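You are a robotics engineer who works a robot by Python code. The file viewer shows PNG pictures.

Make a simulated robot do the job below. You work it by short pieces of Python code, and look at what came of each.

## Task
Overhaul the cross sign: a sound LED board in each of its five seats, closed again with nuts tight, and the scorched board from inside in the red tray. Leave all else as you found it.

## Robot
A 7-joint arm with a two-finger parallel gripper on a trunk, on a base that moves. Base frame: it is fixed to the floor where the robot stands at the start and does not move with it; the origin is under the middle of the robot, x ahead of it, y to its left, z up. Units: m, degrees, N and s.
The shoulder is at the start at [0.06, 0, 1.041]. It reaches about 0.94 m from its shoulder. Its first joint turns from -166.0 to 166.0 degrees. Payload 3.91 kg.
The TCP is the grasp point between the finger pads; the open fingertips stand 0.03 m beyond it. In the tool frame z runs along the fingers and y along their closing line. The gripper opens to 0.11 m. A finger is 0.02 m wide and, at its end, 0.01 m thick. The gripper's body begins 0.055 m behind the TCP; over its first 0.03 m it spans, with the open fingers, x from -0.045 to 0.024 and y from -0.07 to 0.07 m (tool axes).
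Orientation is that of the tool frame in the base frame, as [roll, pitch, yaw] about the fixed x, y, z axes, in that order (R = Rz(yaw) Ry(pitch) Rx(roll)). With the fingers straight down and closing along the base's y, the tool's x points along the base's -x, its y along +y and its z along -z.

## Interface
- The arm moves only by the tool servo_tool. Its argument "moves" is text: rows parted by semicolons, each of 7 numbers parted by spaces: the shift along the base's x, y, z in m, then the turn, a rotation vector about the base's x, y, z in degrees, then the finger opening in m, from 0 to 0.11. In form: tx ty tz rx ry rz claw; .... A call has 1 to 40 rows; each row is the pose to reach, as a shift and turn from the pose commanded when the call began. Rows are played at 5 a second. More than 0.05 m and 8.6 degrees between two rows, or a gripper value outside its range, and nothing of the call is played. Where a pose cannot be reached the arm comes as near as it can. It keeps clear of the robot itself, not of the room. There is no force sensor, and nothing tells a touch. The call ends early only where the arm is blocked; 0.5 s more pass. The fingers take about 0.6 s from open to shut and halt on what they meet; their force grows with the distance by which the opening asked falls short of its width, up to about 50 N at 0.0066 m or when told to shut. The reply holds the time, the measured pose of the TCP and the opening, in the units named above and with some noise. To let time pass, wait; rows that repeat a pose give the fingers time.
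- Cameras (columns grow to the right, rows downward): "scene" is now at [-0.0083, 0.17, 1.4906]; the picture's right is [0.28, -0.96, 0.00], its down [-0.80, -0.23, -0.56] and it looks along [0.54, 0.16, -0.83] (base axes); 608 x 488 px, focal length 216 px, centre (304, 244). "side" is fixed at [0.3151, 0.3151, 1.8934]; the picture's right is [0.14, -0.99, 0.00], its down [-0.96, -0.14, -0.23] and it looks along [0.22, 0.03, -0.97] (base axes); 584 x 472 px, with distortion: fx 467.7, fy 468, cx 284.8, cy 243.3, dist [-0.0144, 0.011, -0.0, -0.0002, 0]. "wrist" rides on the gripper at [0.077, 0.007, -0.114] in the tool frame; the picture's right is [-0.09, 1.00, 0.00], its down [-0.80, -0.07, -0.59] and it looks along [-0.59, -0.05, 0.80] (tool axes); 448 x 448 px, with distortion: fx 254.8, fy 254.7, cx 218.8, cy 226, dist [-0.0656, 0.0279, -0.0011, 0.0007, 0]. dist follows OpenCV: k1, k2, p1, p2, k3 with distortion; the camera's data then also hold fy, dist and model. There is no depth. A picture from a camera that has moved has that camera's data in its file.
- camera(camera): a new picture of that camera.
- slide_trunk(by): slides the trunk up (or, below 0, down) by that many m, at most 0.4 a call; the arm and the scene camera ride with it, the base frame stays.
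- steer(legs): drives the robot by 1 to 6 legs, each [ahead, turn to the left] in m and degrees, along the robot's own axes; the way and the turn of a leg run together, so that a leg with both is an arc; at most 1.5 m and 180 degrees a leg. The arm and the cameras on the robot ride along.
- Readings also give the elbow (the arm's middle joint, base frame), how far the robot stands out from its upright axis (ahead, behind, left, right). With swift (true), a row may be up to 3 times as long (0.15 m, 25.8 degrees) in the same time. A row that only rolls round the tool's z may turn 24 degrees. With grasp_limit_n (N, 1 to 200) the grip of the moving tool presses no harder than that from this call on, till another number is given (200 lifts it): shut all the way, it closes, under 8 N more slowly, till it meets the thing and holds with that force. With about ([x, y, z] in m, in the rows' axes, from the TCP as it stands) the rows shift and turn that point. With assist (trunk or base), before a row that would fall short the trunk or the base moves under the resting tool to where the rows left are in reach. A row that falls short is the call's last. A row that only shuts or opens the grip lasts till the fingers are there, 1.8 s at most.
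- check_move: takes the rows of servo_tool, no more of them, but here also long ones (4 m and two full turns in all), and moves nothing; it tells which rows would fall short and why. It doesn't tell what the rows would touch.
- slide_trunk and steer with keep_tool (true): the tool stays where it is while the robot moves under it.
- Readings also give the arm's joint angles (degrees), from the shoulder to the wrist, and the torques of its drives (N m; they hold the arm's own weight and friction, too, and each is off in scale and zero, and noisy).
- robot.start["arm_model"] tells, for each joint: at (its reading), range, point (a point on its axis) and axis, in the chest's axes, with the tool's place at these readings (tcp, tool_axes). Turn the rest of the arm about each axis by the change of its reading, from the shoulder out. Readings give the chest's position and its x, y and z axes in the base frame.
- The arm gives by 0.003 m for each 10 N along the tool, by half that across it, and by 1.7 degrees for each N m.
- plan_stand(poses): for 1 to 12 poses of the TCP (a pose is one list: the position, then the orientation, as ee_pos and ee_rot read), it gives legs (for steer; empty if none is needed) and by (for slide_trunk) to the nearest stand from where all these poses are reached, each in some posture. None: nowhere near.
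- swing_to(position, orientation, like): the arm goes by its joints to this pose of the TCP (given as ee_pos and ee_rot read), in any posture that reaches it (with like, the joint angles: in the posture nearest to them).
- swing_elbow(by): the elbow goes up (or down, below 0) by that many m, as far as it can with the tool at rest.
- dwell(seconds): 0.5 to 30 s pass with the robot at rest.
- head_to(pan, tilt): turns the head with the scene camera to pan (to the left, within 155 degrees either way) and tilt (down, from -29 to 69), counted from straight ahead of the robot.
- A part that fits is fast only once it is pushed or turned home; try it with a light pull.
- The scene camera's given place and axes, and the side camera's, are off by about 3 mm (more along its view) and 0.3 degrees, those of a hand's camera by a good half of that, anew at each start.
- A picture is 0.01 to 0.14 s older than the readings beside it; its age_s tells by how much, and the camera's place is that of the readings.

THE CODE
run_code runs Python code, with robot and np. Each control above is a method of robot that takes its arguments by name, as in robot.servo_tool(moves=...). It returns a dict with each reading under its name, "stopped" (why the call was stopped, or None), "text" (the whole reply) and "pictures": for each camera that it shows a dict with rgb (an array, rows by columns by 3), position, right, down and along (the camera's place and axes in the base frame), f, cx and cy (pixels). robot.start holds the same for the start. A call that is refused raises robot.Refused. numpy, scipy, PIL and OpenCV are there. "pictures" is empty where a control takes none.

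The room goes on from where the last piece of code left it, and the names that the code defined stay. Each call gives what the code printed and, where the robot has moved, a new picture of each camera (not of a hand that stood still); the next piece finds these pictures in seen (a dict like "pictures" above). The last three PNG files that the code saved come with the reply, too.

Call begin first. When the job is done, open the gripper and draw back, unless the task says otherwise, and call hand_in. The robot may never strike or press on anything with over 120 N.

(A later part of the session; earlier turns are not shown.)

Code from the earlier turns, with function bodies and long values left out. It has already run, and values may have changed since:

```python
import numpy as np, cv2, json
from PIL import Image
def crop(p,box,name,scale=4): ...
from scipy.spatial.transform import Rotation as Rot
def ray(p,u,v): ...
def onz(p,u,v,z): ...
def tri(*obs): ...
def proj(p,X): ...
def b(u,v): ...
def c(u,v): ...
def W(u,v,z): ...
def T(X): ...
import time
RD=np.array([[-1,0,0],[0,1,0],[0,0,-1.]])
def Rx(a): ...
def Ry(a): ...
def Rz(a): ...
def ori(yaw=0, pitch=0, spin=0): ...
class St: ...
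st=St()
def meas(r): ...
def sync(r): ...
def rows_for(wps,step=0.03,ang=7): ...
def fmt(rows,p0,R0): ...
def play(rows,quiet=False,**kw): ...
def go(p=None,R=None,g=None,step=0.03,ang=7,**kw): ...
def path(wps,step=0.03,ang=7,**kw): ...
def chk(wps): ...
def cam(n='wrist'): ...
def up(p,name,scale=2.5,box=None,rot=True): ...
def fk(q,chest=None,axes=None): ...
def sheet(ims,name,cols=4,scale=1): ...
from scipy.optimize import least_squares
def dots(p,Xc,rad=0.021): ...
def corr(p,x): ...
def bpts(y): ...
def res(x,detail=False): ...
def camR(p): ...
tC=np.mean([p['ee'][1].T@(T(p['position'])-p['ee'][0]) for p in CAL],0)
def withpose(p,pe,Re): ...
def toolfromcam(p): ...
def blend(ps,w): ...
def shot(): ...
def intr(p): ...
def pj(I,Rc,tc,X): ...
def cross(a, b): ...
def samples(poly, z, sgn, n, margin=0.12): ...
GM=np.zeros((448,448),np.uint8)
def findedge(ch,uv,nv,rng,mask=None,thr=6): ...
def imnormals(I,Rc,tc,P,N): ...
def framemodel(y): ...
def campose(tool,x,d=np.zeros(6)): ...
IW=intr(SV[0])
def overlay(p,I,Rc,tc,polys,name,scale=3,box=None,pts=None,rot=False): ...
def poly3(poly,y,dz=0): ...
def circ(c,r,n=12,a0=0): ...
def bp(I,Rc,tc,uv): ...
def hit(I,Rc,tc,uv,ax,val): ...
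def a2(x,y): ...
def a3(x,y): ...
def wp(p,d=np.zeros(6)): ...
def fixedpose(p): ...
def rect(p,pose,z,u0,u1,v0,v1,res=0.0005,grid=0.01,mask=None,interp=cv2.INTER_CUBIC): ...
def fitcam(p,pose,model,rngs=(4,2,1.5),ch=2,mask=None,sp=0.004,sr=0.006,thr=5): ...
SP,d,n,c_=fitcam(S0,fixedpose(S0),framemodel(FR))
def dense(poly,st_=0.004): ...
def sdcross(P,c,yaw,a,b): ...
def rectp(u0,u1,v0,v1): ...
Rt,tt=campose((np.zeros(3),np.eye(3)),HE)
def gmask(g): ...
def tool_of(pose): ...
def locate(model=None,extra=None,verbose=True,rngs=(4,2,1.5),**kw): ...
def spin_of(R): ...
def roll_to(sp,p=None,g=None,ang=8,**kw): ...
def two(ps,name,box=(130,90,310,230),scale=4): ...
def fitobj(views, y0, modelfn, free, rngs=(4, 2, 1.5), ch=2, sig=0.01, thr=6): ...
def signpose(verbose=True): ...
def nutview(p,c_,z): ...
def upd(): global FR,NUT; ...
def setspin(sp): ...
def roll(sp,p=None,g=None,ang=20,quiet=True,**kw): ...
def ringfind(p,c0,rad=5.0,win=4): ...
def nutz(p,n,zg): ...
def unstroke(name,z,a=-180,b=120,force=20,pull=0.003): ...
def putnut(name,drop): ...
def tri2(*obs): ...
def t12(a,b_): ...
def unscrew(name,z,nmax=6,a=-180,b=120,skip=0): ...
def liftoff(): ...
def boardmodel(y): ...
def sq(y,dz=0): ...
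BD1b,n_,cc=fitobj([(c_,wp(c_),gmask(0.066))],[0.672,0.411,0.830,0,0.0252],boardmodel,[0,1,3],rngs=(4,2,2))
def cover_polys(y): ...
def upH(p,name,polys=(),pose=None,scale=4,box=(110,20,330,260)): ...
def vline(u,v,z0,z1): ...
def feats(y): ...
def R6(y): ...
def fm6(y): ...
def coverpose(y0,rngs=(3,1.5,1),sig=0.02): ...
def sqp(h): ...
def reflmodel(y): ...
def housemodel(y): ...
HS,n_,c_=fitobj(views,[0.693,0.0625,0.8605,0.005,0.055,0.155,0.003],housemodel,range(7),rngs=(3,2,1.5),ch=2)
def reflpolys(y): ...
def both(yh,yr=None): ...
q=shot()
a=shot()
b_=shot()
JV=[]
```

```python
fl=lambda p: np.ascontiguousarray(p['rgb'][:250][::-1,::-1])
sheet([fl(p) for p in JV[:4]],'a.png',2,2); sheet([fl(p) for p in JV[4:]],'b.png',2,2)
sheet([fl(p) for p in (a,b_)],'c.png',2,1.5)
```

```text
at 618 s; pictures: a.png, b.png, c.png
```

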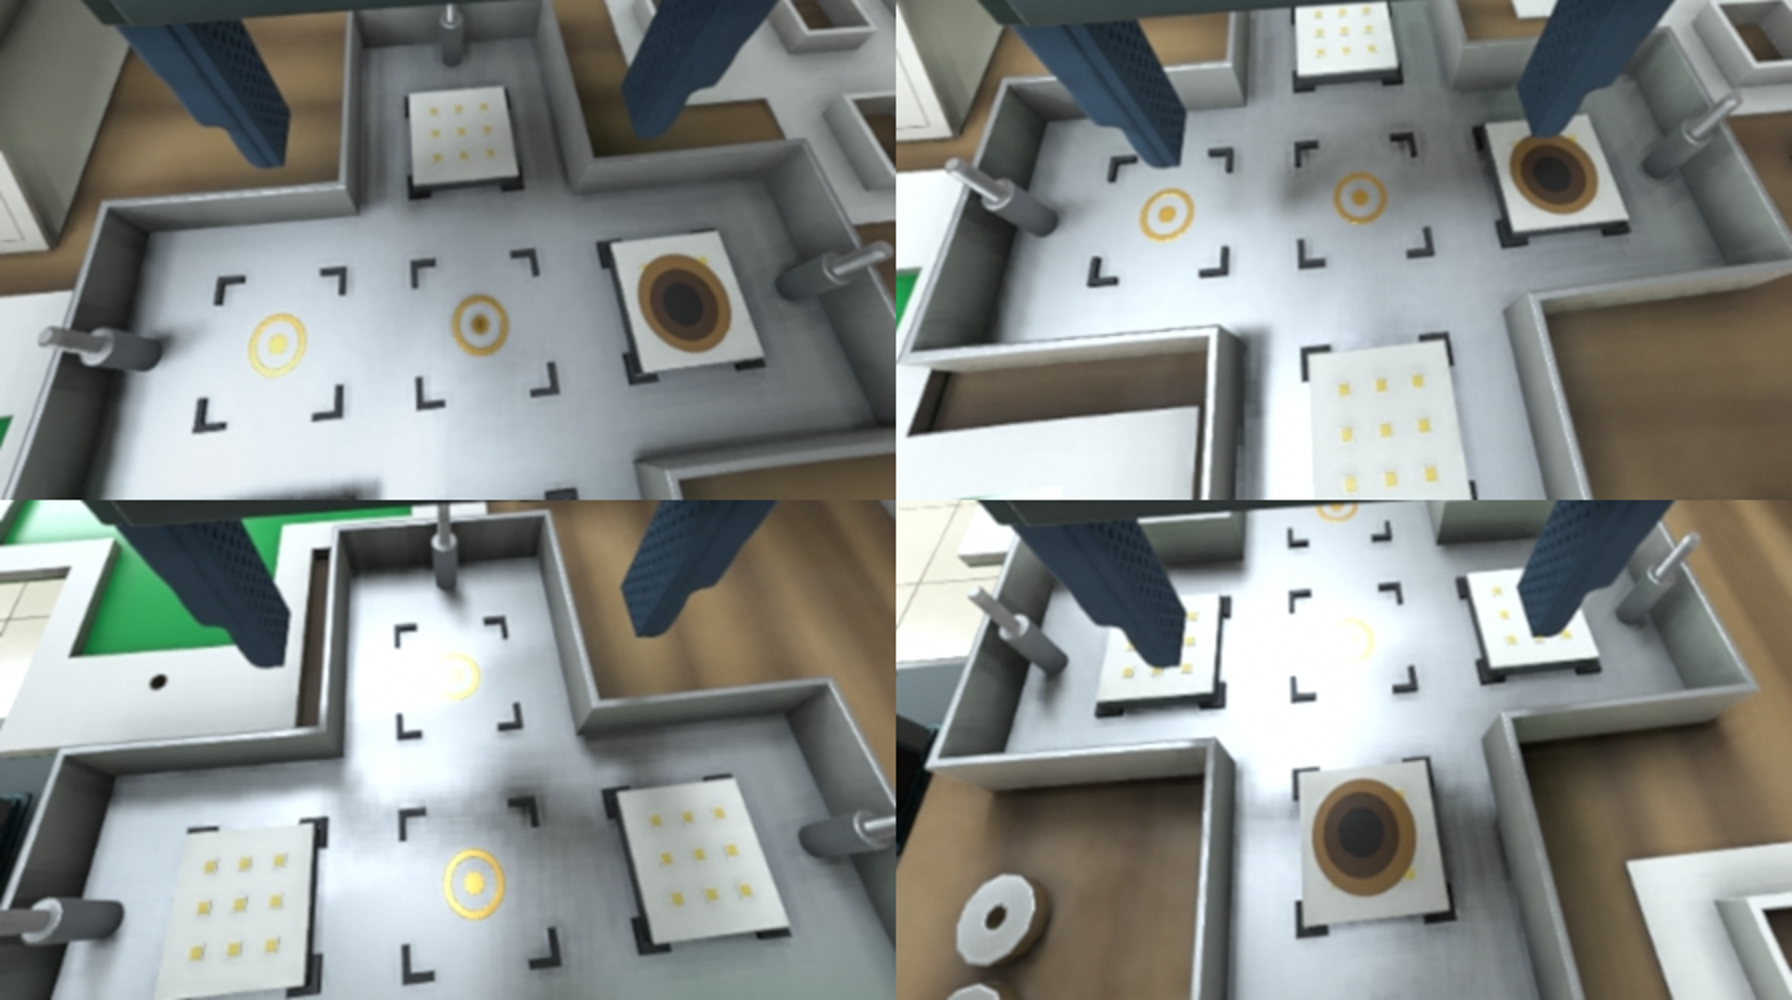

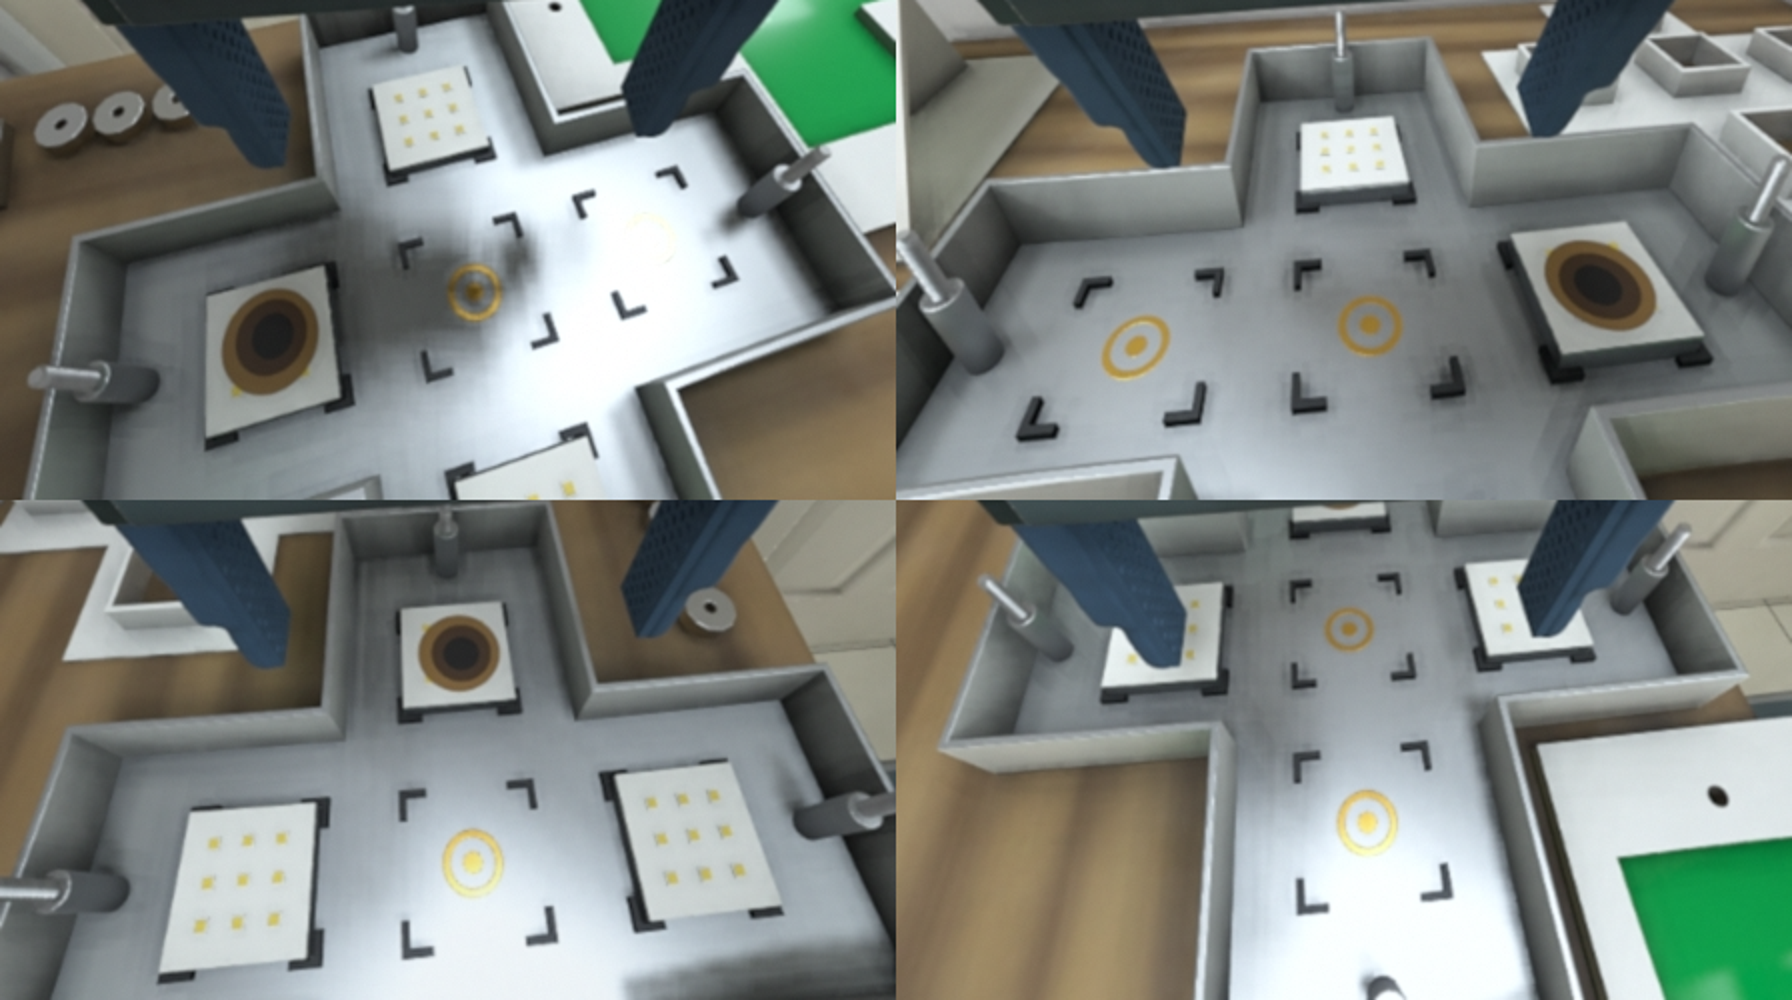

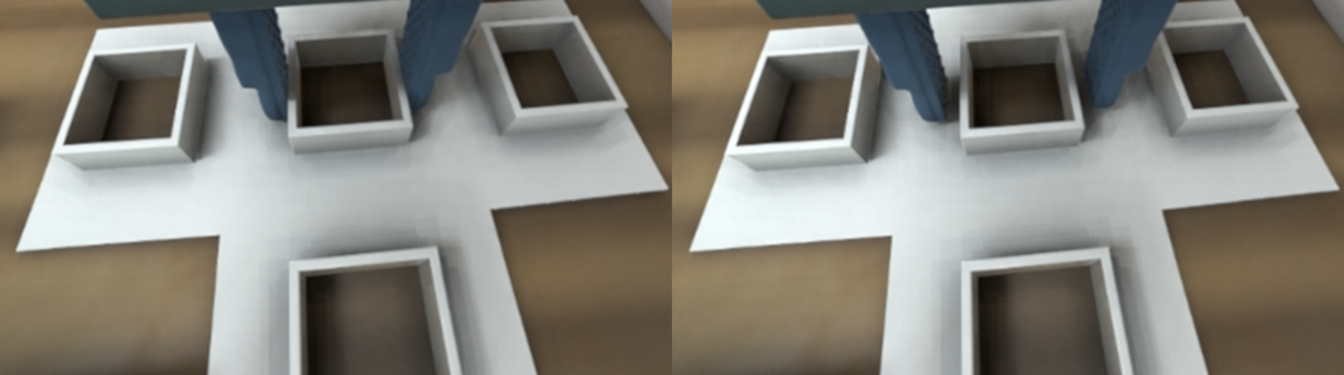

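```python
def ringsamples(r,sgn,n=24):
    a=np.arange(n)*2*np.pi/n; d=np.c_[np.cos(a),np.sin(a),0*a]; return d*r,d*sgn
def seatrings(y): # u v z yaw pitch rout rin ; blue channel is dark on the gold ring
    Ps=[];Ns=[]
    for o in ([0,0,0],[0,y[4],0]):
        P,N=ringsamples(y[5],-1);Ps.append(P+o);Ns.append(N)
        P,N=ringsamples(y[6],1);Ps.append(P+o);Ns.append(N)
    R=Rz(np.degrees(y[3])); return np.vstack(Ps)@R.T+y[:3],np.vstack(Ns)@R.T
views=[(p,wp(p),GM) for p in JV]
HS2,n_,c_=fitobj(views,HS,housemodel,[0,1,2,3],rngs=(3,2,1.5)); print(HS2*1000,n_,c_)
RG_,n_,c_=fitobj(views,[*HS2[:2],0.823,HS2[3],0.0856,0.012,0.009],seatrings,range(7),rngs=(3,2,1.5),ch=2,thr=4); print(RG_*1000,n_,c_)
BS={}
for nm,(i,j) in dict(far=(1,0),near=(-1,0),right=(0,-1)).items():
    c0=HS2[:3]+Rz(np.degrees(HS2[3]))@np.array([i,j,0])*0.0856
    BS[nm],n_,c_=fitobj(views,[c0[0],c0[1],0.834,HS2[3],0.0252],boardmodel,range(5),rngs=(3,2,1.5),ch=0); print(nm,BS[nm]*1000,c0*1000,n_,c_)
ims=[]
for k in (0,1,3,6):
    im=rect(JV[k],wp(JV[k]),0.8255,0.6525,0.7325,0.022,0.102,0.00016,0.01)[:500,:500].copy()
    for h in (0.025,):
        q=poly3(sqp(h),HS2); pts=np.c_[(0.102-q[:,1])/0.00016,(0.7325-q[:,0])/0.00016]; cv2.polylines(im,[(pts*16).astype(np.int32)],True,(255,0,0),1,cv2.LINE_AA,4)
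    ims.append(im)
sheet(ims,'a.png',2)
```

```text
[692.5532  62.9723 860.1581   7.2206  54.9526 154.5435   3.1942] 438 456.4791556585847
[692.7521  63.019  824.9567   4.573   85.1294  11.8191   8.6127] 518 477.9112188437228
far [778.2636  63.3784 835.938    7.2753  25.3138] [778.151   63.5903 860.1581] 180 139.8614361487582
near [607.3081  61.9598 836.0477   6.4157  24.921 ] [606.9555  62.3542 860.1581] 147 144.09591911303545
right [693.0458 -23.2507 836.4042   2.9834  24.8623] [693.1713 -22.6255 860.1581] 172 165.7334055265254
at 618 s; pictures: a.png
```

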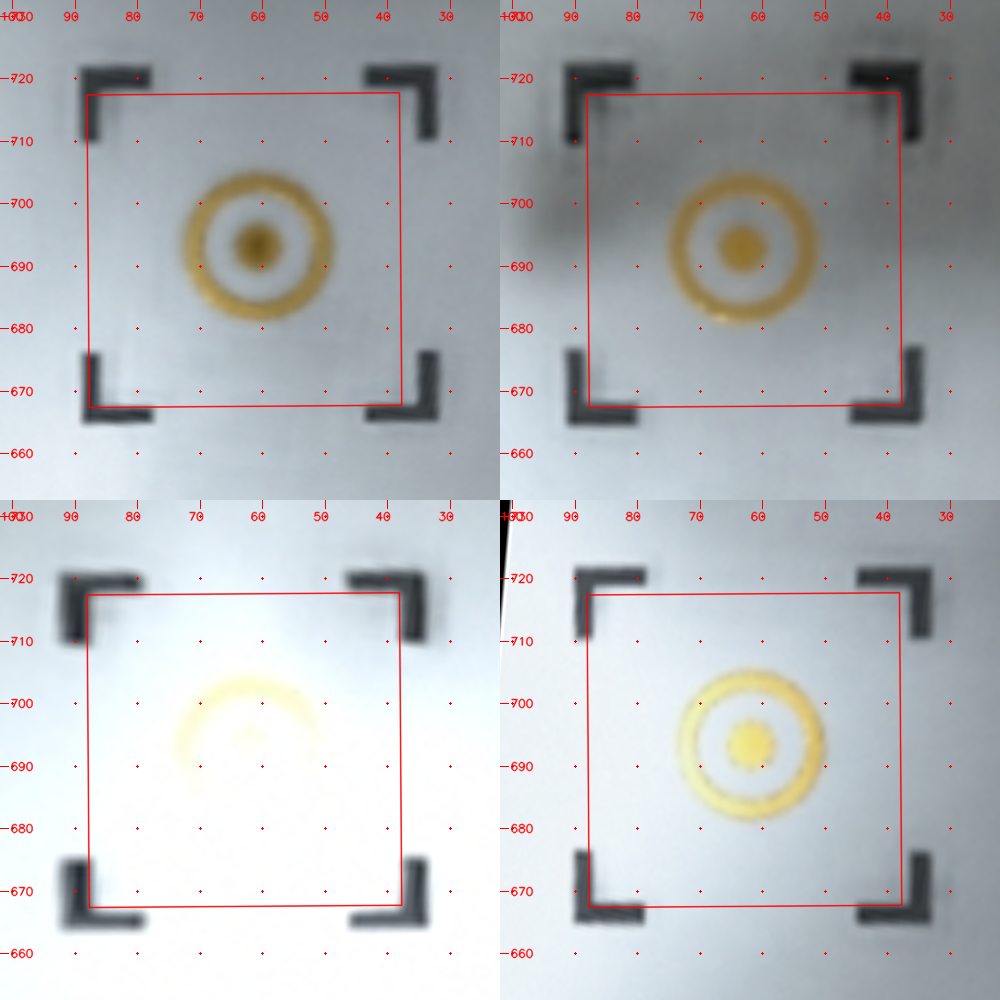

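```python
SEAT=dict(mid=(0,0),far=(1,0),left=(0,1),near=(-1,0),right=(0,-1))
# y: u v zfloor yaw pitch hi ho leg hb rout rin
def seatmodel(y,camp,empty,rings=True):
    Ps=[];Ns=[]; R=Rz(np.degrees(y[3])); cl=R.T@(camp-y[:3])
    for nm in empty:
        o=np.array([*SEAT[nm],0])*y[4]
        if rings:
            for r_,sg in((y[9],-1),(y[10],1)):
                P,N=ringsamples(r_,sg,12);Ps.append(P+o);Ns.append(N)
        P=[];N=[]
        for k in range(4):
            Q=Rz(90*k)
            for sgn in(1,-1):
                for t in (0.0195,0.0215):
                    P.append(Q@[y[5],sgn*t,0]);N.append(Q@[1,0,0])     # inner face, dark side is outward
                for t in (0.0195,0.0225,0.0255):
                    P.append(Q@[y[6],sgn*t,0]);N.append(Q@[-1,0,0])
        P=np.array(P)+o;N=np.array(N)
        vis=((cl-P)*(-N)).sum(1)>0
        P[:,2]=np.where(vis,0,y[8]); Ps.append(P);Ns.append(N)
    return np.vstack(Ps)@R.T+y[:3],np.vstack(Ns)@R.T
def bundle(VS,y0,modelfn,free,rngs=(4,3,2,1.5),ch=2,thr=6,masks=None,sp=0.0007):
    y=np.array(y0,float); nf=len(free); D=np.zeros((len(VS),6))
    for rng in rngs:
        obs=[]
        for k,p in enumerate(VS):
            pose=wp(p,D[k]); P,N=modelfn(y,pose[1]); uv,nv=imnormals(IW,*pose,P,N)
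            e,ok=findedge(p['rgb'][...,ch].astype(float),uv,nv,rng,GM if masks is None else masks[k],thr); obs.append((e,nv,ok,pose[1]))
        def r_(x):
            yy=y.copy();yy[free]=x[:nf];d=x[nf:].reshape(-1,6);out=[]
            for k,p in enumerate(VS):
                e,nv,ok,cp=obs[k]; P,N=modelfn(yy,cp)
                r=((pj(IW,*wp(p,d[k]),P[ok])-e[ok])*nv[ok]).sum(1)/(0.1*rng+0.1); out.append(np.sign(r)*np.sqrt(2*np.log1p(r*r/2)))
            return np.concatenate(out+[(d[:,:3]/sp).ravel(),(d[:,3:]/0.0012).ravel(),(x[:nf]-np.array(y0)[free])/0.005])
        f=least_squares(r_,np.r_[y[free],D.ravel()],x_scale=0.001,max_nfev=12); y[free]=f.x[:nf]; D=f.x[nf:].reshape(-1,6)
    return y,D,f.cost,sum(o[2].sum() for o in obs)
t0=time.time()
SM,D,c_,n_=bundle(JV,[0.6927,0.0625,0.825,0.006,0.0853,0.0257,0.0285,0,0.003,0.0118,0.0086],lambda y,c:seatmodel(y,c,['mid','left']),[0,1,2,3,4,5,6,8,9,10])
print(SM*1000,c_,n_,time.time()-t0); print(np.round(D*1000,2))
for p,d in zip(JV,D): p['pose']=wp(p,d); print(np.round((tool_of(p['pose'])[0]-p['cmd'][0])*1000,2))
views=[(p,p['pose'],GM) for p in JV]
HS2,n_,c_=fitobj(views,HS2,housemodel,range(7),rngs=(2,1.5)); print(HS2*1000,n_,c_)
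def seatc(nm,y=None):
    y=SM if y is None else y
    return y[:3]+Rz(np.degrees(y[3]))@np.array([*SEAT[nm],0])*y[4]
for nm in BS:
    BS[nm],n_,c_=fitobj(views,BS[nm],boardmodel,range(5),rngs=(2,1.5),ch=0); print(nm,BS[nm]*1000,seatc(nm)*1000,n_,c_)
```

```text
[692.7874  62.2991 824.7728   4.7506  85.3502  25.5426  28.1409   0.
   3.609   11.9324   8.6623] 176.03818950468312 871 25.412694931030273
[[-0.32  1.54 -0.24  0.17  0.05 -1.15]
 [-0.08 -0.85 -0.41 -0.39 -0.26 -1.02]
 [ 0.24 -1.06  0.42 -0.08 -0.07 -0.31]
 [ 0.38  0.24 -0.42 -0.4  -0.11 -0.81]
 [ 0.58  0.58 -0.44 -0.33 -0.09  0.8 ]
 [-0.18 -0.95  0.78 -0.17  0.51 -0.42]
 [-0.39  0.48  0.05  0.23  0.18  2.43]
 [-0.24  0.03  0.27 -0.35  0.08  0.46]]
[-0.78  3.33 -0.48]
[ 0.21  1.01 -0.13]
[ 0.71 -0.01  0.67]
[ 0.72  1.26 -0.28]
[-0.66  2.32 -0.51]
[-1.14  0.2   0.4 ]
[-0.63  1.4   0.08]
[-0.6  -0.06  1.16]
[692.5227  62.4999 860.6959   4.7114  54.5686 153.8073   2.8559] 539 391.9414863292927
far [778.0025  62.7064 836.2809   5.1685  25.0078] [778.1366  62.7046 824.7728] 225 77.5474216550234
near [607.3684  62.0698 836.1379   4.0716  24.9095] [607.4381  61.8937 824.7728] 149 36.80875528191871
right [693.0843 -22.8187 836.5783   3.2078  24.8914] [693.1928 -23.0501 824.7728] 207 44.1844865752698
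at 618 s; pictures: none, as the robot has not moved
```

```python
st.p=st.p+[-0.0003,0.0012,0.0001]
yawS=np.degrees(SM[3]); EMPTY=['mid','left']; FULL=['far','near','right']
def inmodel(camp,empty,full):
    P,N=housemodel(HS2); Ps=[P];Ns=[N]
    if empty: P,N=seatmodel(SM,camp,empty); Ps.append(P);Ns.append(N)
    for nm in full:
        P,N=boardmodel(BS[nm]); Ps.append(P);Ns.append(N)
    return np.vstack(Ps),np.vstack(Ns)
def loc_in(extra=None,verbose=True,rngs=(4,2.5,1.5)):
    return locate(inmodel(st.p+st.R@tC,EMPTY,FULL),extra=extra,verbose=verbose,rngs=rngs)
b0=BS['right']
roll(-90+yawS,(b0[0],b0[1],0.93),g=0.059); go((b0[0],b0[1],0.895),step=0.015); q=loc_in()
e=q['true'][0]-st.p
go((b0[0]-e[0]*0.5,b0[1]-e[1]*0.5,0.872),step=0.008); q1=loc_in()
go((st.p[0],st.p[1],0.8575),step=0.005); q2=loc_in()
sheet([fl(p) for p in (q1,q2)],'a.png',2,2)
```

```text
t621 at [ 0.6931 -0.0219  0.895 ] err [0.1 0.9 0. ] [ 0.2  0.  -0.1] g 0.0589 q [-7.5, 44.7, -40.1, 101.4, 37.6, 48.1, 39.7] tq [0.38, -19.33, -4.69, -5.25, 0.05, 0.08, 0.02]
true-cmd [-0.29 -0.29  0.24] [ 0.1   0.18 -0.14] meas-cmd [0.05 0.87 0.  ] n 146 cost 56
t622 at [ 0.6926 -0.0238  0.8718] err [-0.6 -1.1 -0.2] [ 0.2 -0.1 -0.1] g 0.0589 q [-6.2, 46.7, -38.2, 101.6, 39.2, 45.7, 38.4] tq [-0.11, -20.08, -4.87, -4.83, 0.07, -0.05, -0.03]
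true-cmd [-0.39 -1.3   0.39] [ 0.11 -0.1  -0.2 ] meas-cmd [-0.58 -1.11 -0.2 ] n 123 cost 40
t623 at [ 0.6937 -0.0211  0.8578] err [0.5 1.6 0.3] [ 0.1 -0.1 -0.2] g 0.0589 q [-5.5, 48.1, -37.1, 101.7, 40.3, 44.2, 37.8] tq [0.02, -19.93, -4.53, -4.54, 0.09, -0.09, -0.04]
true-cmd [ 0.23 -0.25  0.46] [ 0.04 -0.05 -0.24] meas-cmd [0.46 1.62 0.3 ] n 118 cost 44
at 623 s; pictures: scene, wrist, side, a.png
```

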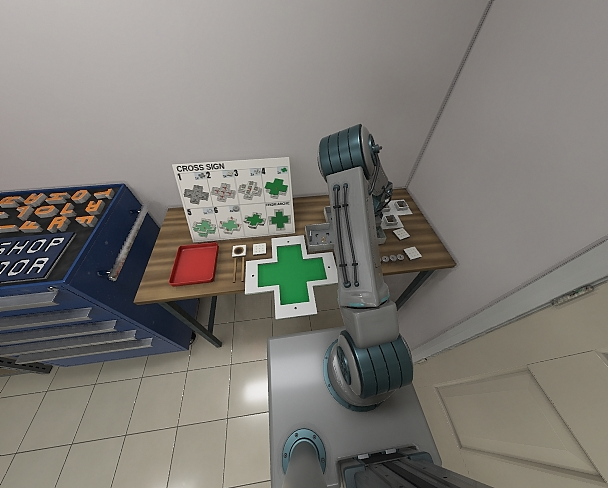

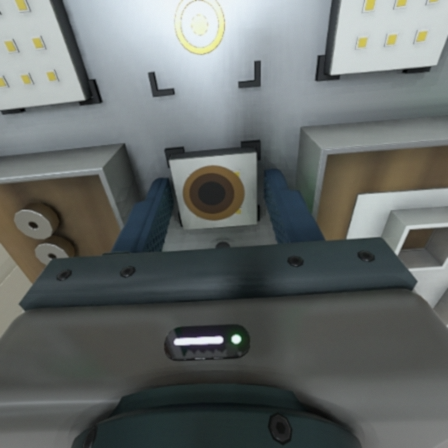

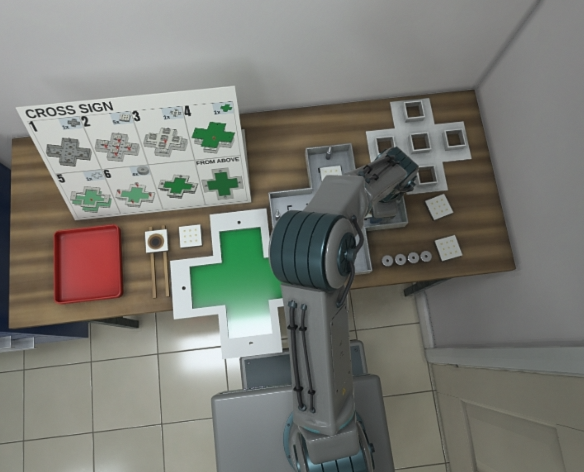

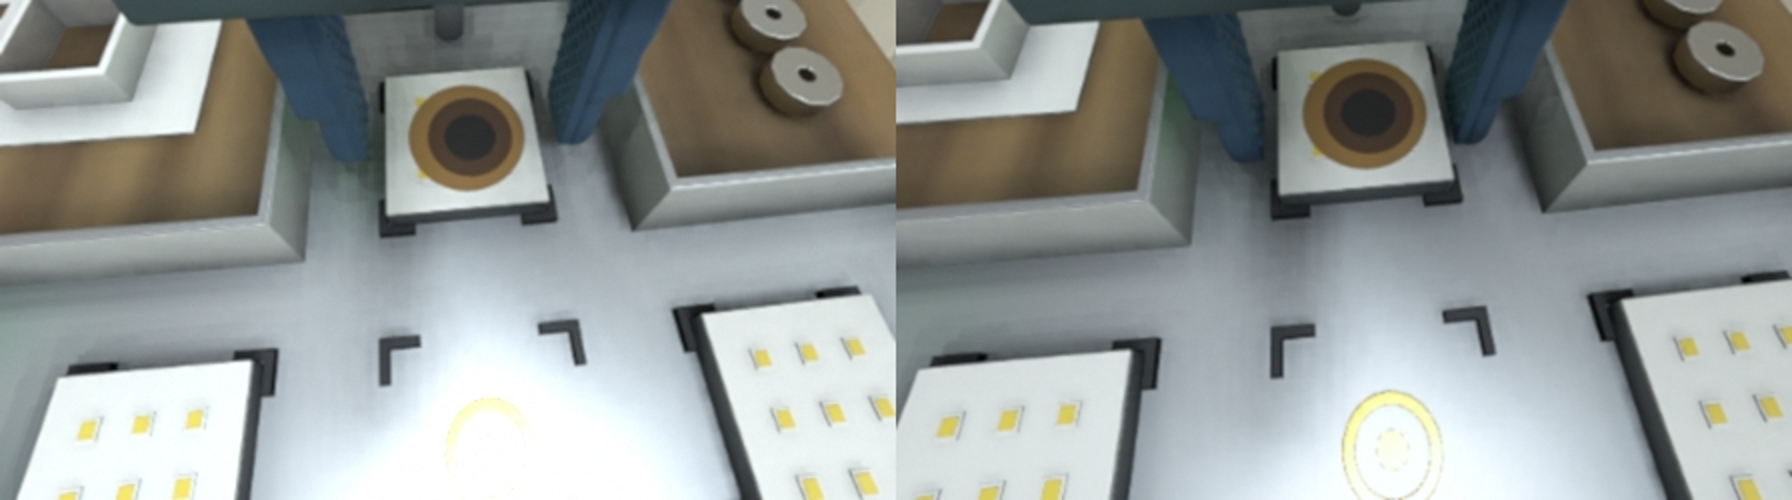

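```python
FULL=['far','near']
go(g=0,grasp_limit_n=20); q=loc_in(); ims=[q]
for dz in (0.002,0.002,0.003):
    go(st.p+[0,0,dz],step=0.001); q=loc_in(); ims.append(q)
sheet([fl(p) for p in ims],'a.png',2,2)
```

```text
t624 at [ 0.6938 -0.0209  0.8576] err [0.6 1.8 0.1] [ 0.1 -0.1 -0.2] g 0.0496 q [-5.5, 48.2, -37.0, 101.7, 40.3, 44.2, 37.8] tq [-0.27, -19.3, -4.86, -5.03, 0.0, 0.05, 0.06]
true-cmd [-0.06 -0.26 -0.41] [ 0.09 -0.01 -0.27] meas-cmd [0.61 1.78 0.1 ] n 89 cost 39
t625 at [ 0.6929 -0.0227  0.8587] err [-0.3 -0.  -0.8] [ 0.1 -0.1 -0.1] g 0.0495 q [-5.6, 48.0, -37.2, 101.6, 40.1, 44.4, 38.0] tq [-0.19, -20.38, -4.83, -4.89, 0.15, -0.08, -0.01]
true-cmd [ 0.01 -0.29 -0.55] [ 0.12 -0.08 -0.25] meas-cmd [-0.3  -0.05 -0.8 ] n 90 cost 41
t626 at [ 0.6932 -0.023   0.8625] err [-0.1 -0.3  1. ] [ 0.1 -0.1 -0.1] g 0.0495 q [-5.8, 47.6, -37.4, 101.8, 39.9, 44.6, 38.1] tq [-0.44, -19.86, -4.97, -4.98, 0.03, 0.02, 0.02]
true-cmd [-0.72 -0.11  0.57] [ 0.13 -0.13 -0.25] meas-cmd [-0.06 -0.32  1.  ] n 93 cost 45
t626 at [ 0.6934 -0.0226  0.8648] err [0.1 0.  0.3] [ 0.1 -0.1 -0.1] g 0.0495 q [-5.9, 47.3, -37.6, 101.8, 39.7, 44.8, 38.2] tq [-0.51, -20.07, -5.02, -4.89, -0.02, 0.05, 0.04]
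true-cmd [-0.53 -0.   -0.33] [ 0.1  -0.08 -0.24] meas-cmd [0.14 0.04 0.3 ] n 92 cost 44
at 627 s; pictures: scene, wrist, side, a.png
```

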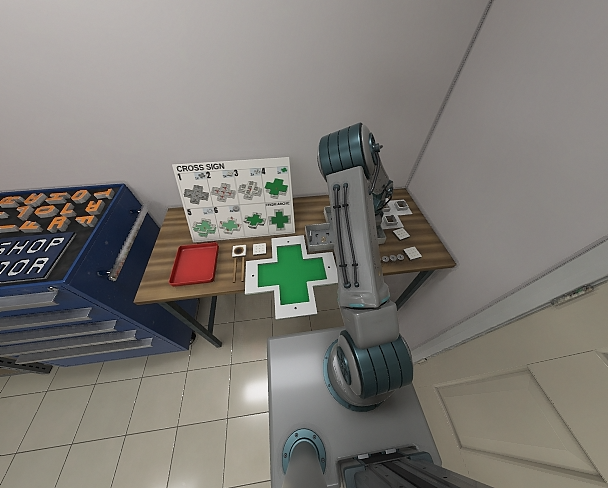

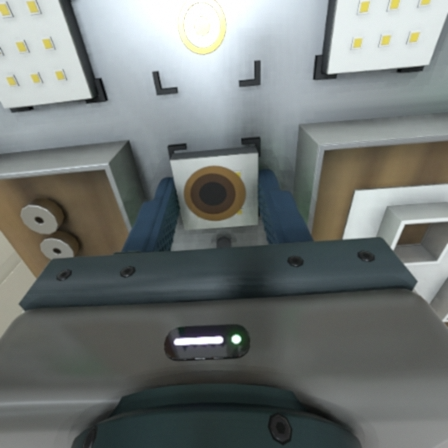

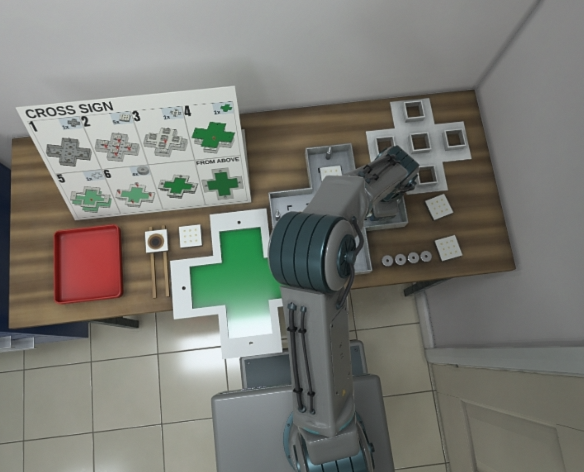

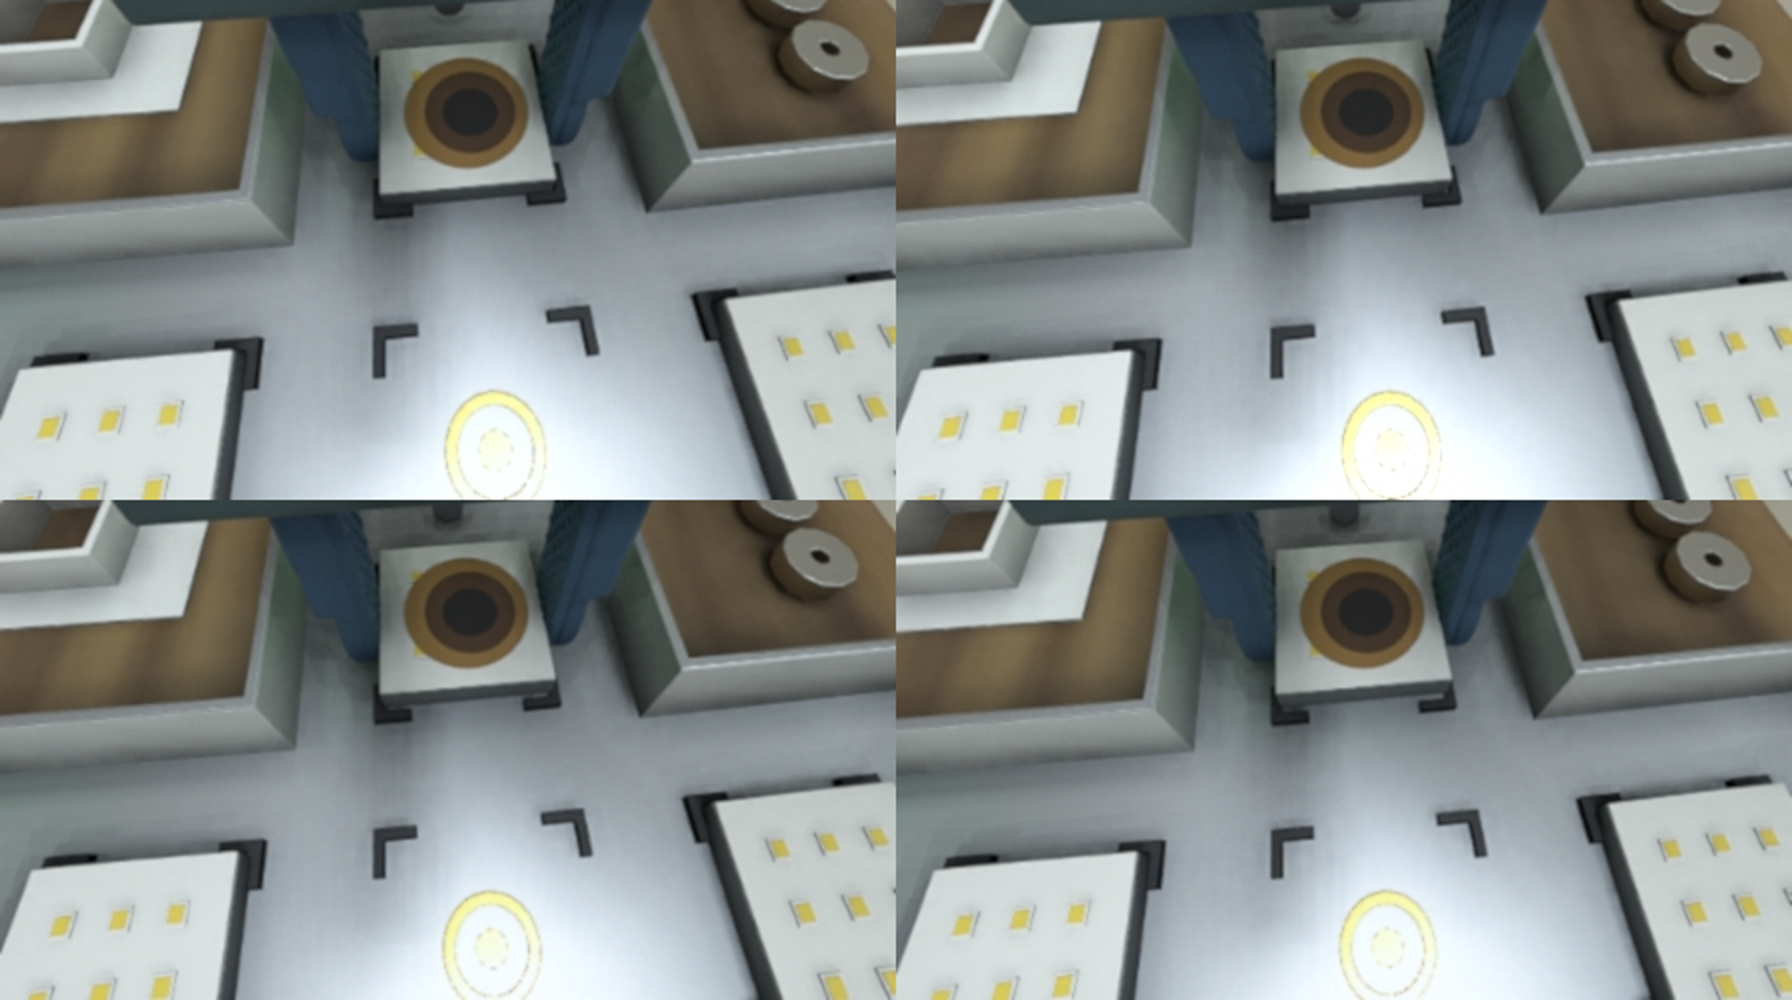

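```python
EMPTY=['mid','left','right']
go((st.p[0],st.p[1],0.95),step=0.012,quiet=True); roll(-90,(0.64,0.30,0.96)); go((0.63,0.648,0.95),step=0.025); a=shot()
go((0.63,0.648,0.87),step=0.015); 
for z in (0.859,0.856,0.854): go((0.63,0.648,z),step=0.003)
b_=shot(); go(g=0.066); c_=shot(); go((0.63,0.648,0.95),step=0.015,quiet=True); d_=shot()
sheet([fl(p) for p in (a,b_,c_,d_)],'a.png',2,1.6)
```

```text
t635 at [0.6297 0.6483 0.95  ] err [-0.3  0.3  0. ] [ 0.1 -0.2  0.1] g 0.0495 q [-68.4, 55.6, -39.4, 66.8, 34.2, 68.6, 119.9] tq [-0.48, -24.11, -4.68, -6.01, 0.16, -0.13, -0.05]
t636 at [0.6304 0.6488 0.869 ] err [ 0.4  0.8 -1. ] [ 0.1 -0.2  0.1] g 0.0495 q [-68.1, 61.6, -37.8, 69.0, 38.0, 61.2, 117.7] tq [-0.59, -25.14, -5.42, -5.51, 0.03, -0.11, -0.02]
t637 at [0.6296 0.6493 0.8602] err [-0.4  1.3  1.2] [ 0.1 -0.2  0.1] g 0.0495 q [-67.9, 62.4, -37.4, 69.1, 38.2, 60.4, 117.5] tq [-0.24, -24.56, -5.22, -5.92, 0.06, -0.04, 0.04]
t638 at [0.6297 0.6485 0.8563] err [-0.3  0.5  0.3] [ 0.1 -0.2  0.1] g 0.0495 q [-67.8, 62.7, -37.3, 68.9, 38.3, 60.3, 117.5] tq [-0.49, -25.36, -5.29, -5.43, 0.06, -0.13, 0.01]
t638 at [0.6311 0.6501 0.857 ] err [1.1 2.1 3. ] [ 0.1 -0.2  0.1] g 0.0495 q [-67.8, 62.7, -37.2, 69.1, 38.4, 60.1, 117.4] tq [0.38, -22.27, -4.4, -5.02, 0.04, 0.08, 0.0]
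t639 at [0.6313 0.6481 0.8551] err [1.3 0.1 1.1] [ 0.1 -0.2  0.1] g 0.0664 q [-67.7, 62.9, -37.1, 69.0, 38.4, 60.0, 117.4] tq [-0.16, -24.33, -5.22, -5.49, 0.08, -0.13, -0.03]
at 641 s; pictures: scene, wrist, side, a.png
```

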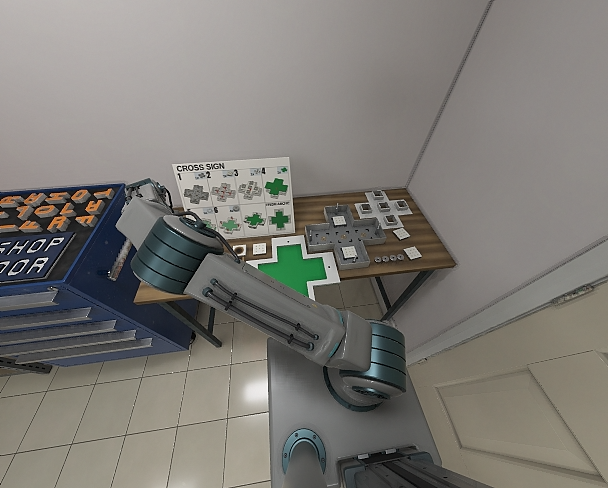

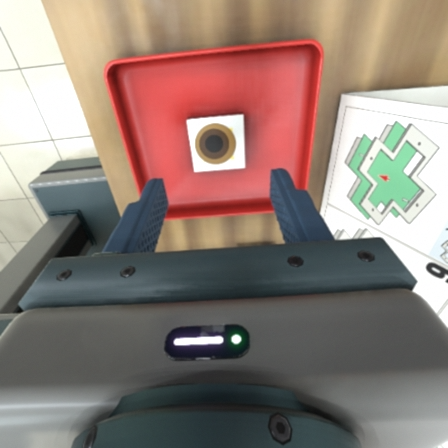

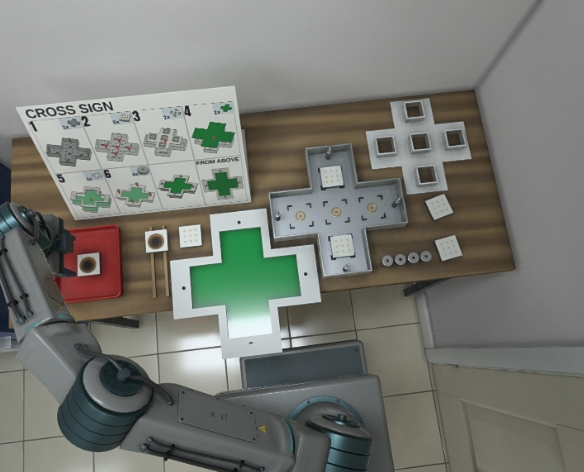

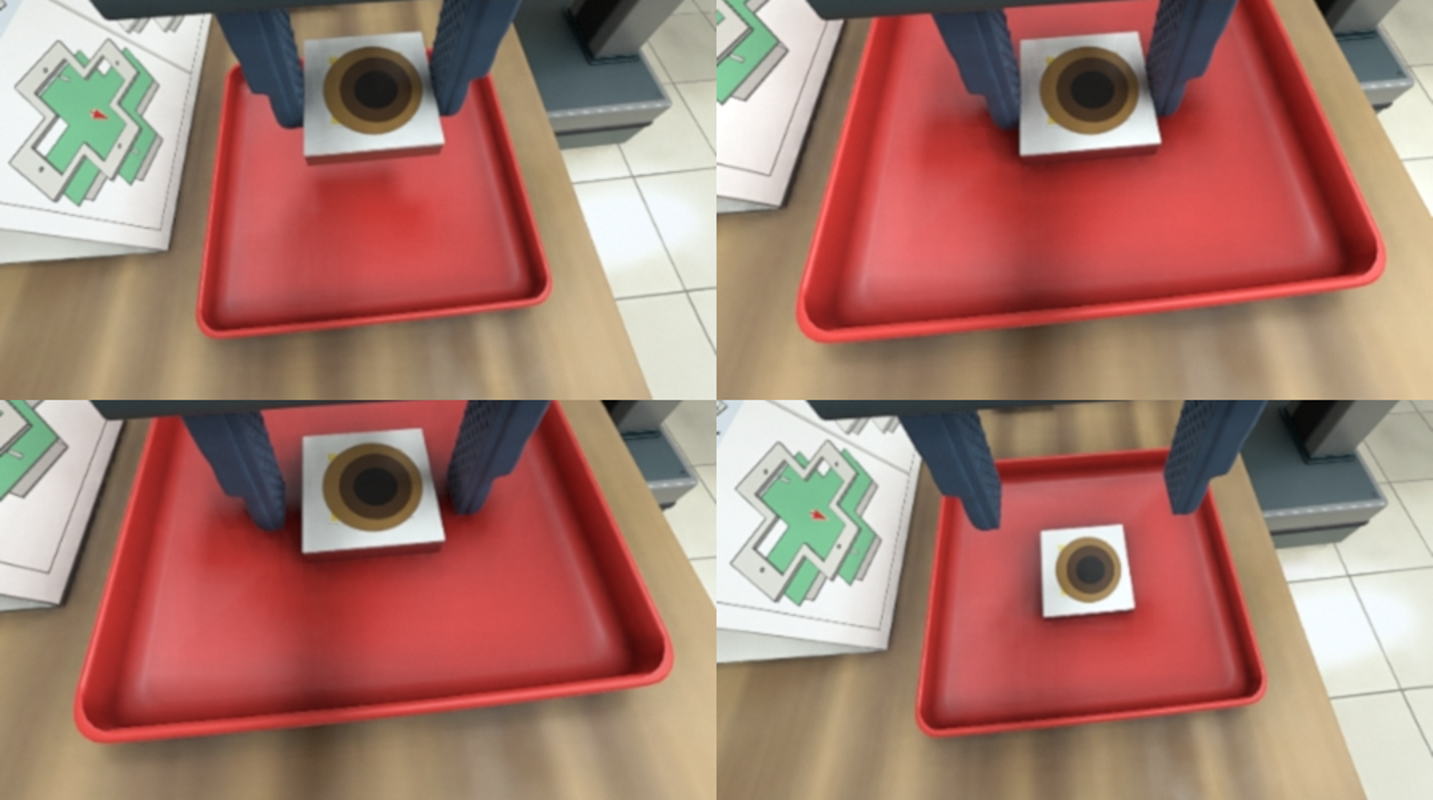

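```python
def pickboard(y0,sp0,g=0.064):
    y=np.array(y0,float); yaw=np.degrees(y[3])
    roll(sp0+yaw,(y[0],y[1],0.95),g=g); go((y[0],y[1],0.885),step=0.02,quiet=True); q=shot()
    y,n_,c_=fitobj([(q,wp(q),gmask(g))],y,boardmodel,[0,1,3],rngs=(5,3,1.5)); e=q['tool'][0]-st.p
    print('board',y*1000,np.degrees(y[3]),n_,c_,e*1000)
    if n_<25: raise RuntimeError('poor fit')
    roll(sp0+np.degrees(y[3]),(y[0]-e[0],y[1]-e[1],0.885)); go((st.p[0],st.p[1],0.852),step=0.008); a=shot()
    go(g=0,grasp_limit_n=15); go(st.p+[0,0,0.02],step=0.008,quiet=True); go((st.p[0],st.p[1],0.95),step=0.025,quiet=True); return q,a
# board pose in a frame with the tool's origin and z up (tool frame turned by RD)
PT=(RD@Rt,RD@tt)
def inhand(q,verbose=True):
    m=gmask(0.0496)
    def mdl(y):
        h=y[4]; P,N=samples(sqp(h),0,1,15,0.04); R=Rz(np.degrees(y[3])); return P@R.T+y[:3],N@R.T
    m2=np.zeros_like(m); m2[238:]=1
    y,n_,c_=fitobj([(q,PT,m2)],[0,0,-0.022,0,0.025],mdl,[0,1,2,3],rngs=(4,2,1.5),ch=0,thr=4)
    if verbose: print('in hand',np.round(y[:3]*1000,2),round(np.degrees(y[3]),2),n_,round(c_))
    return y
q,a=pickboard(BD1b,-90); h=shot(); IH=inhand(h)
overlay(h,IW,*PT,[sq(IH)],'a.png',6,(140,120,300,250),rot=True);
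```

```text
board [671.5843 410.9479 830.      -3.6884  25.2   ] -0.2113315046083419 36 2.7722719052120826 [-0.6262 -0.0714  0.2063]
t646 at [0.6731 0.4113 0.8525] err [0.9 0.3 0.5] [-0.1 -0.1 -0.2] g 0.0644 q [-53.5, 49.2, -36.2, 100.0, 39.7, 44.3, 88.0] tq [0.19, -20.02, -4.52, -4.48, 0.15, -0.11, -0.04]
t648 at [0.673  0.4108 0.8521] err [ 0.7 -0.2  0.1] [-0.1  0.  -0.2] g 0.0494 q [-53.5, 49.2, -36.1, 100.0, 39.7, 44.3, 88.0] tq [0.01, -20.56, -4.69, -4.51, 0.1, -0.08, -0.03]
in hand [  0.07   0.24 -21.29] 0.39 50 25
at 651 s; pictures: scene, wrist, side, a.png
```

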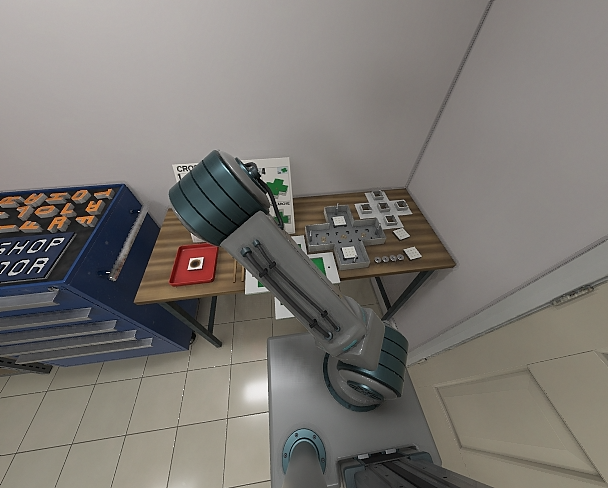

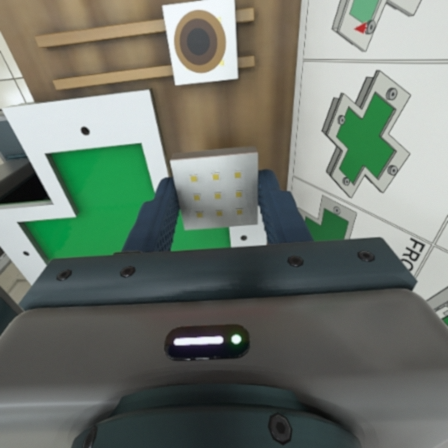

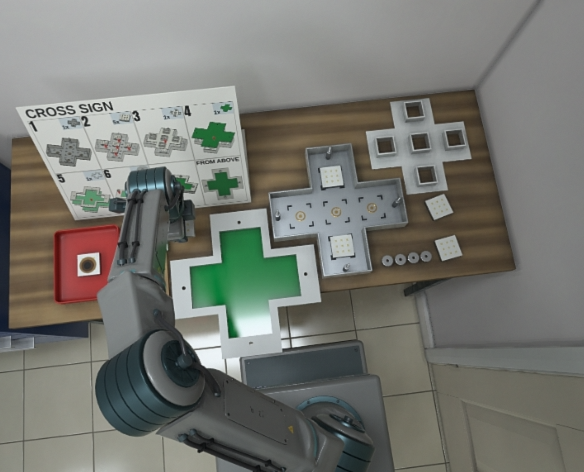

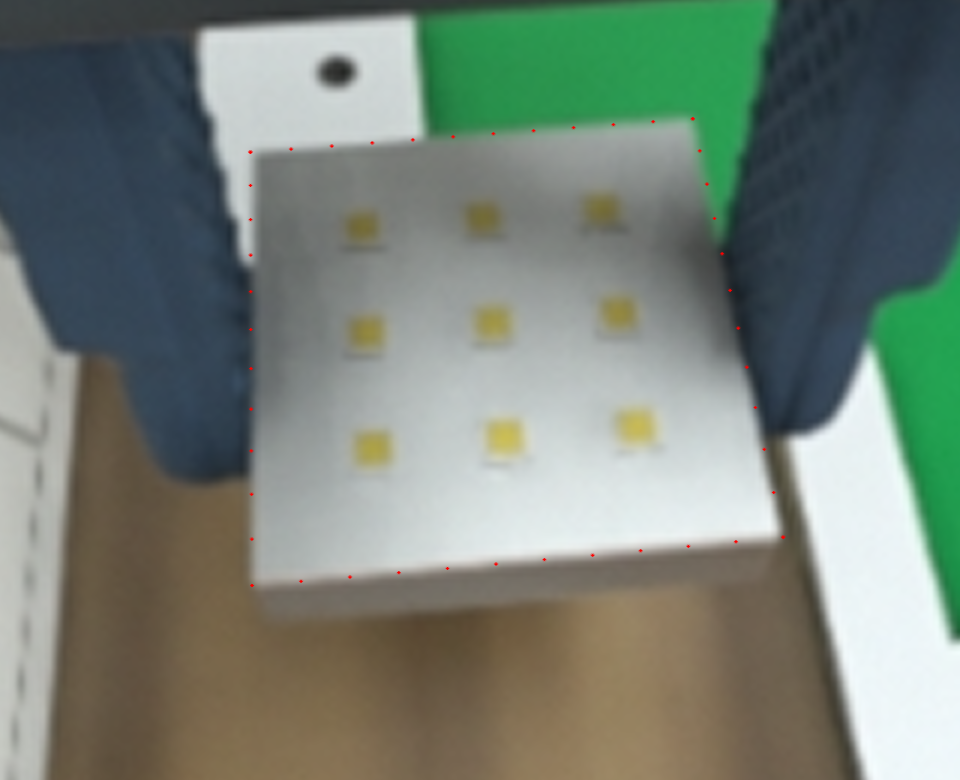

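```python
def boardworld(q,ih):
    pe,Re=q['true']; Rb=Re@RD.T; c=pe+Rb@ih[:3]; return c,np.degrees(np.arctan2(Rb[1,0],Rb[0,0])+ih[3])
for qq in ims[:2]:
    ih=inhand(qq); print(boardworld(qq,ih),BS['right'][:3],np.degrees(BS['right'][3]))
BM=np.zeros((448,448),np.uint8); cv2.fillPoly(BM,[np.array([(166,148),(262,142),(264,240),(178,240)],np.int32)],1)
def align(nm,ih,z,iters=4,tol=0.00025,gain=0.9):
    c=seatc(nm)
    for i in range(iters):
        q=loc_in(BM,verbose=False); b,yw=boardworld(q,ih); e=b-c; ey=(yw-yawS+45)%90-45
        print(' board-seat',np.round(e[:2]*1000,2),'top z %.4f'%b[2],'yaw %.2f'%ey,'tilt',np.round(np.degrees(Rot.from_matrix(q['true'][1]@st.R.T).as_rotvec()[:2]),2))
        if np.abs(e[:2]).max()<tol and abs(ey)<0.3: break
        if i<iters-1: go(st.p-[gain*e[0],gain*e[1],0],Rz(-ey*0.7)@st.R,quiet=True)
    return q
c=seatc('right'); roll(-90+yawS,(c[0],c[1],0.95)); go((c[0],c[1],0.88),step=0.015); q=align('right',IH,0.88,2)
go((st.p[0],st.p[1],0.8635),step=0.005); q=align('right',IH,0.8635,4); IH2=inhand(q)
up(q,'a.png',5,(120,60,320,240))
```

```text
in hand [  0.29   0.25 -21.54] 0.1 60 9
(array([ 0.6934, -0.0232,  0.8356]), np.float64(-89.89472559448389)) [ 0.6931 -0.0228  0.8366] 0.18379126850652544
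in hand [  0.34   0.23 -21.62] 0.11 60 12
(array([ 0.6935, -0.0233,  0.8373]), np.float64(-89.86866790247792)) [ 0.6931 -0.0228  0.8366] 0.18379126850652544
t656 at [ 0.6927 -0.0233  0.8802] err [-0.5 -0.2  0.2] [ 0.1  0.  -0.1] g 0.0494 q [-6.8, 46.3, -39.2, 101.5, 39.0, 46.6, 38.6] tq [-0.33, -20.25, -4.68, -4.71, 0.07, -0.03, -0.03]
 board-seat [-0.26 -0.73] top z 0.8587 yaw 0.19 tilt [0.08 0.04]
 board-seat [-0.28  0.02] top z 0.8583 yaw 0.24 tilt [ 0.08 -0.01]
t657 at [ 0.6941 -0.0228  0.8639] err [ 0.7 -0.4  0.4] [0.2 0.  0.1] g 0.0494 q [-6.1, 47.9, -37.9, 101.4, 40.1, 45.1, 38.0] tq [0.07, -19.58, -4.65, -5.11, 0.1, -0.04, -0.03]
 board-seat [0.93 0.39] top z 0.8427 yaw 0.19 tilt [ 0.08 -0.02]
 board-seat [ 0.54 -0.06] top z 0.8421 yaw 0.19 tilt [ 0.07 -0.  ]
 board-seat [-0.63  0.21] top z 0.8425 yaw 0.18 tilt [ 0.11 -0.03]
 board-seat [-0.77  0.23] top z 0.8427 yaw 0.13 tilt [0.08 0.02]
in hand [  0.48   0.25 -21.75] 0.17 60 9
at 658 s; pictures: scene, wrist, side, a.png
```

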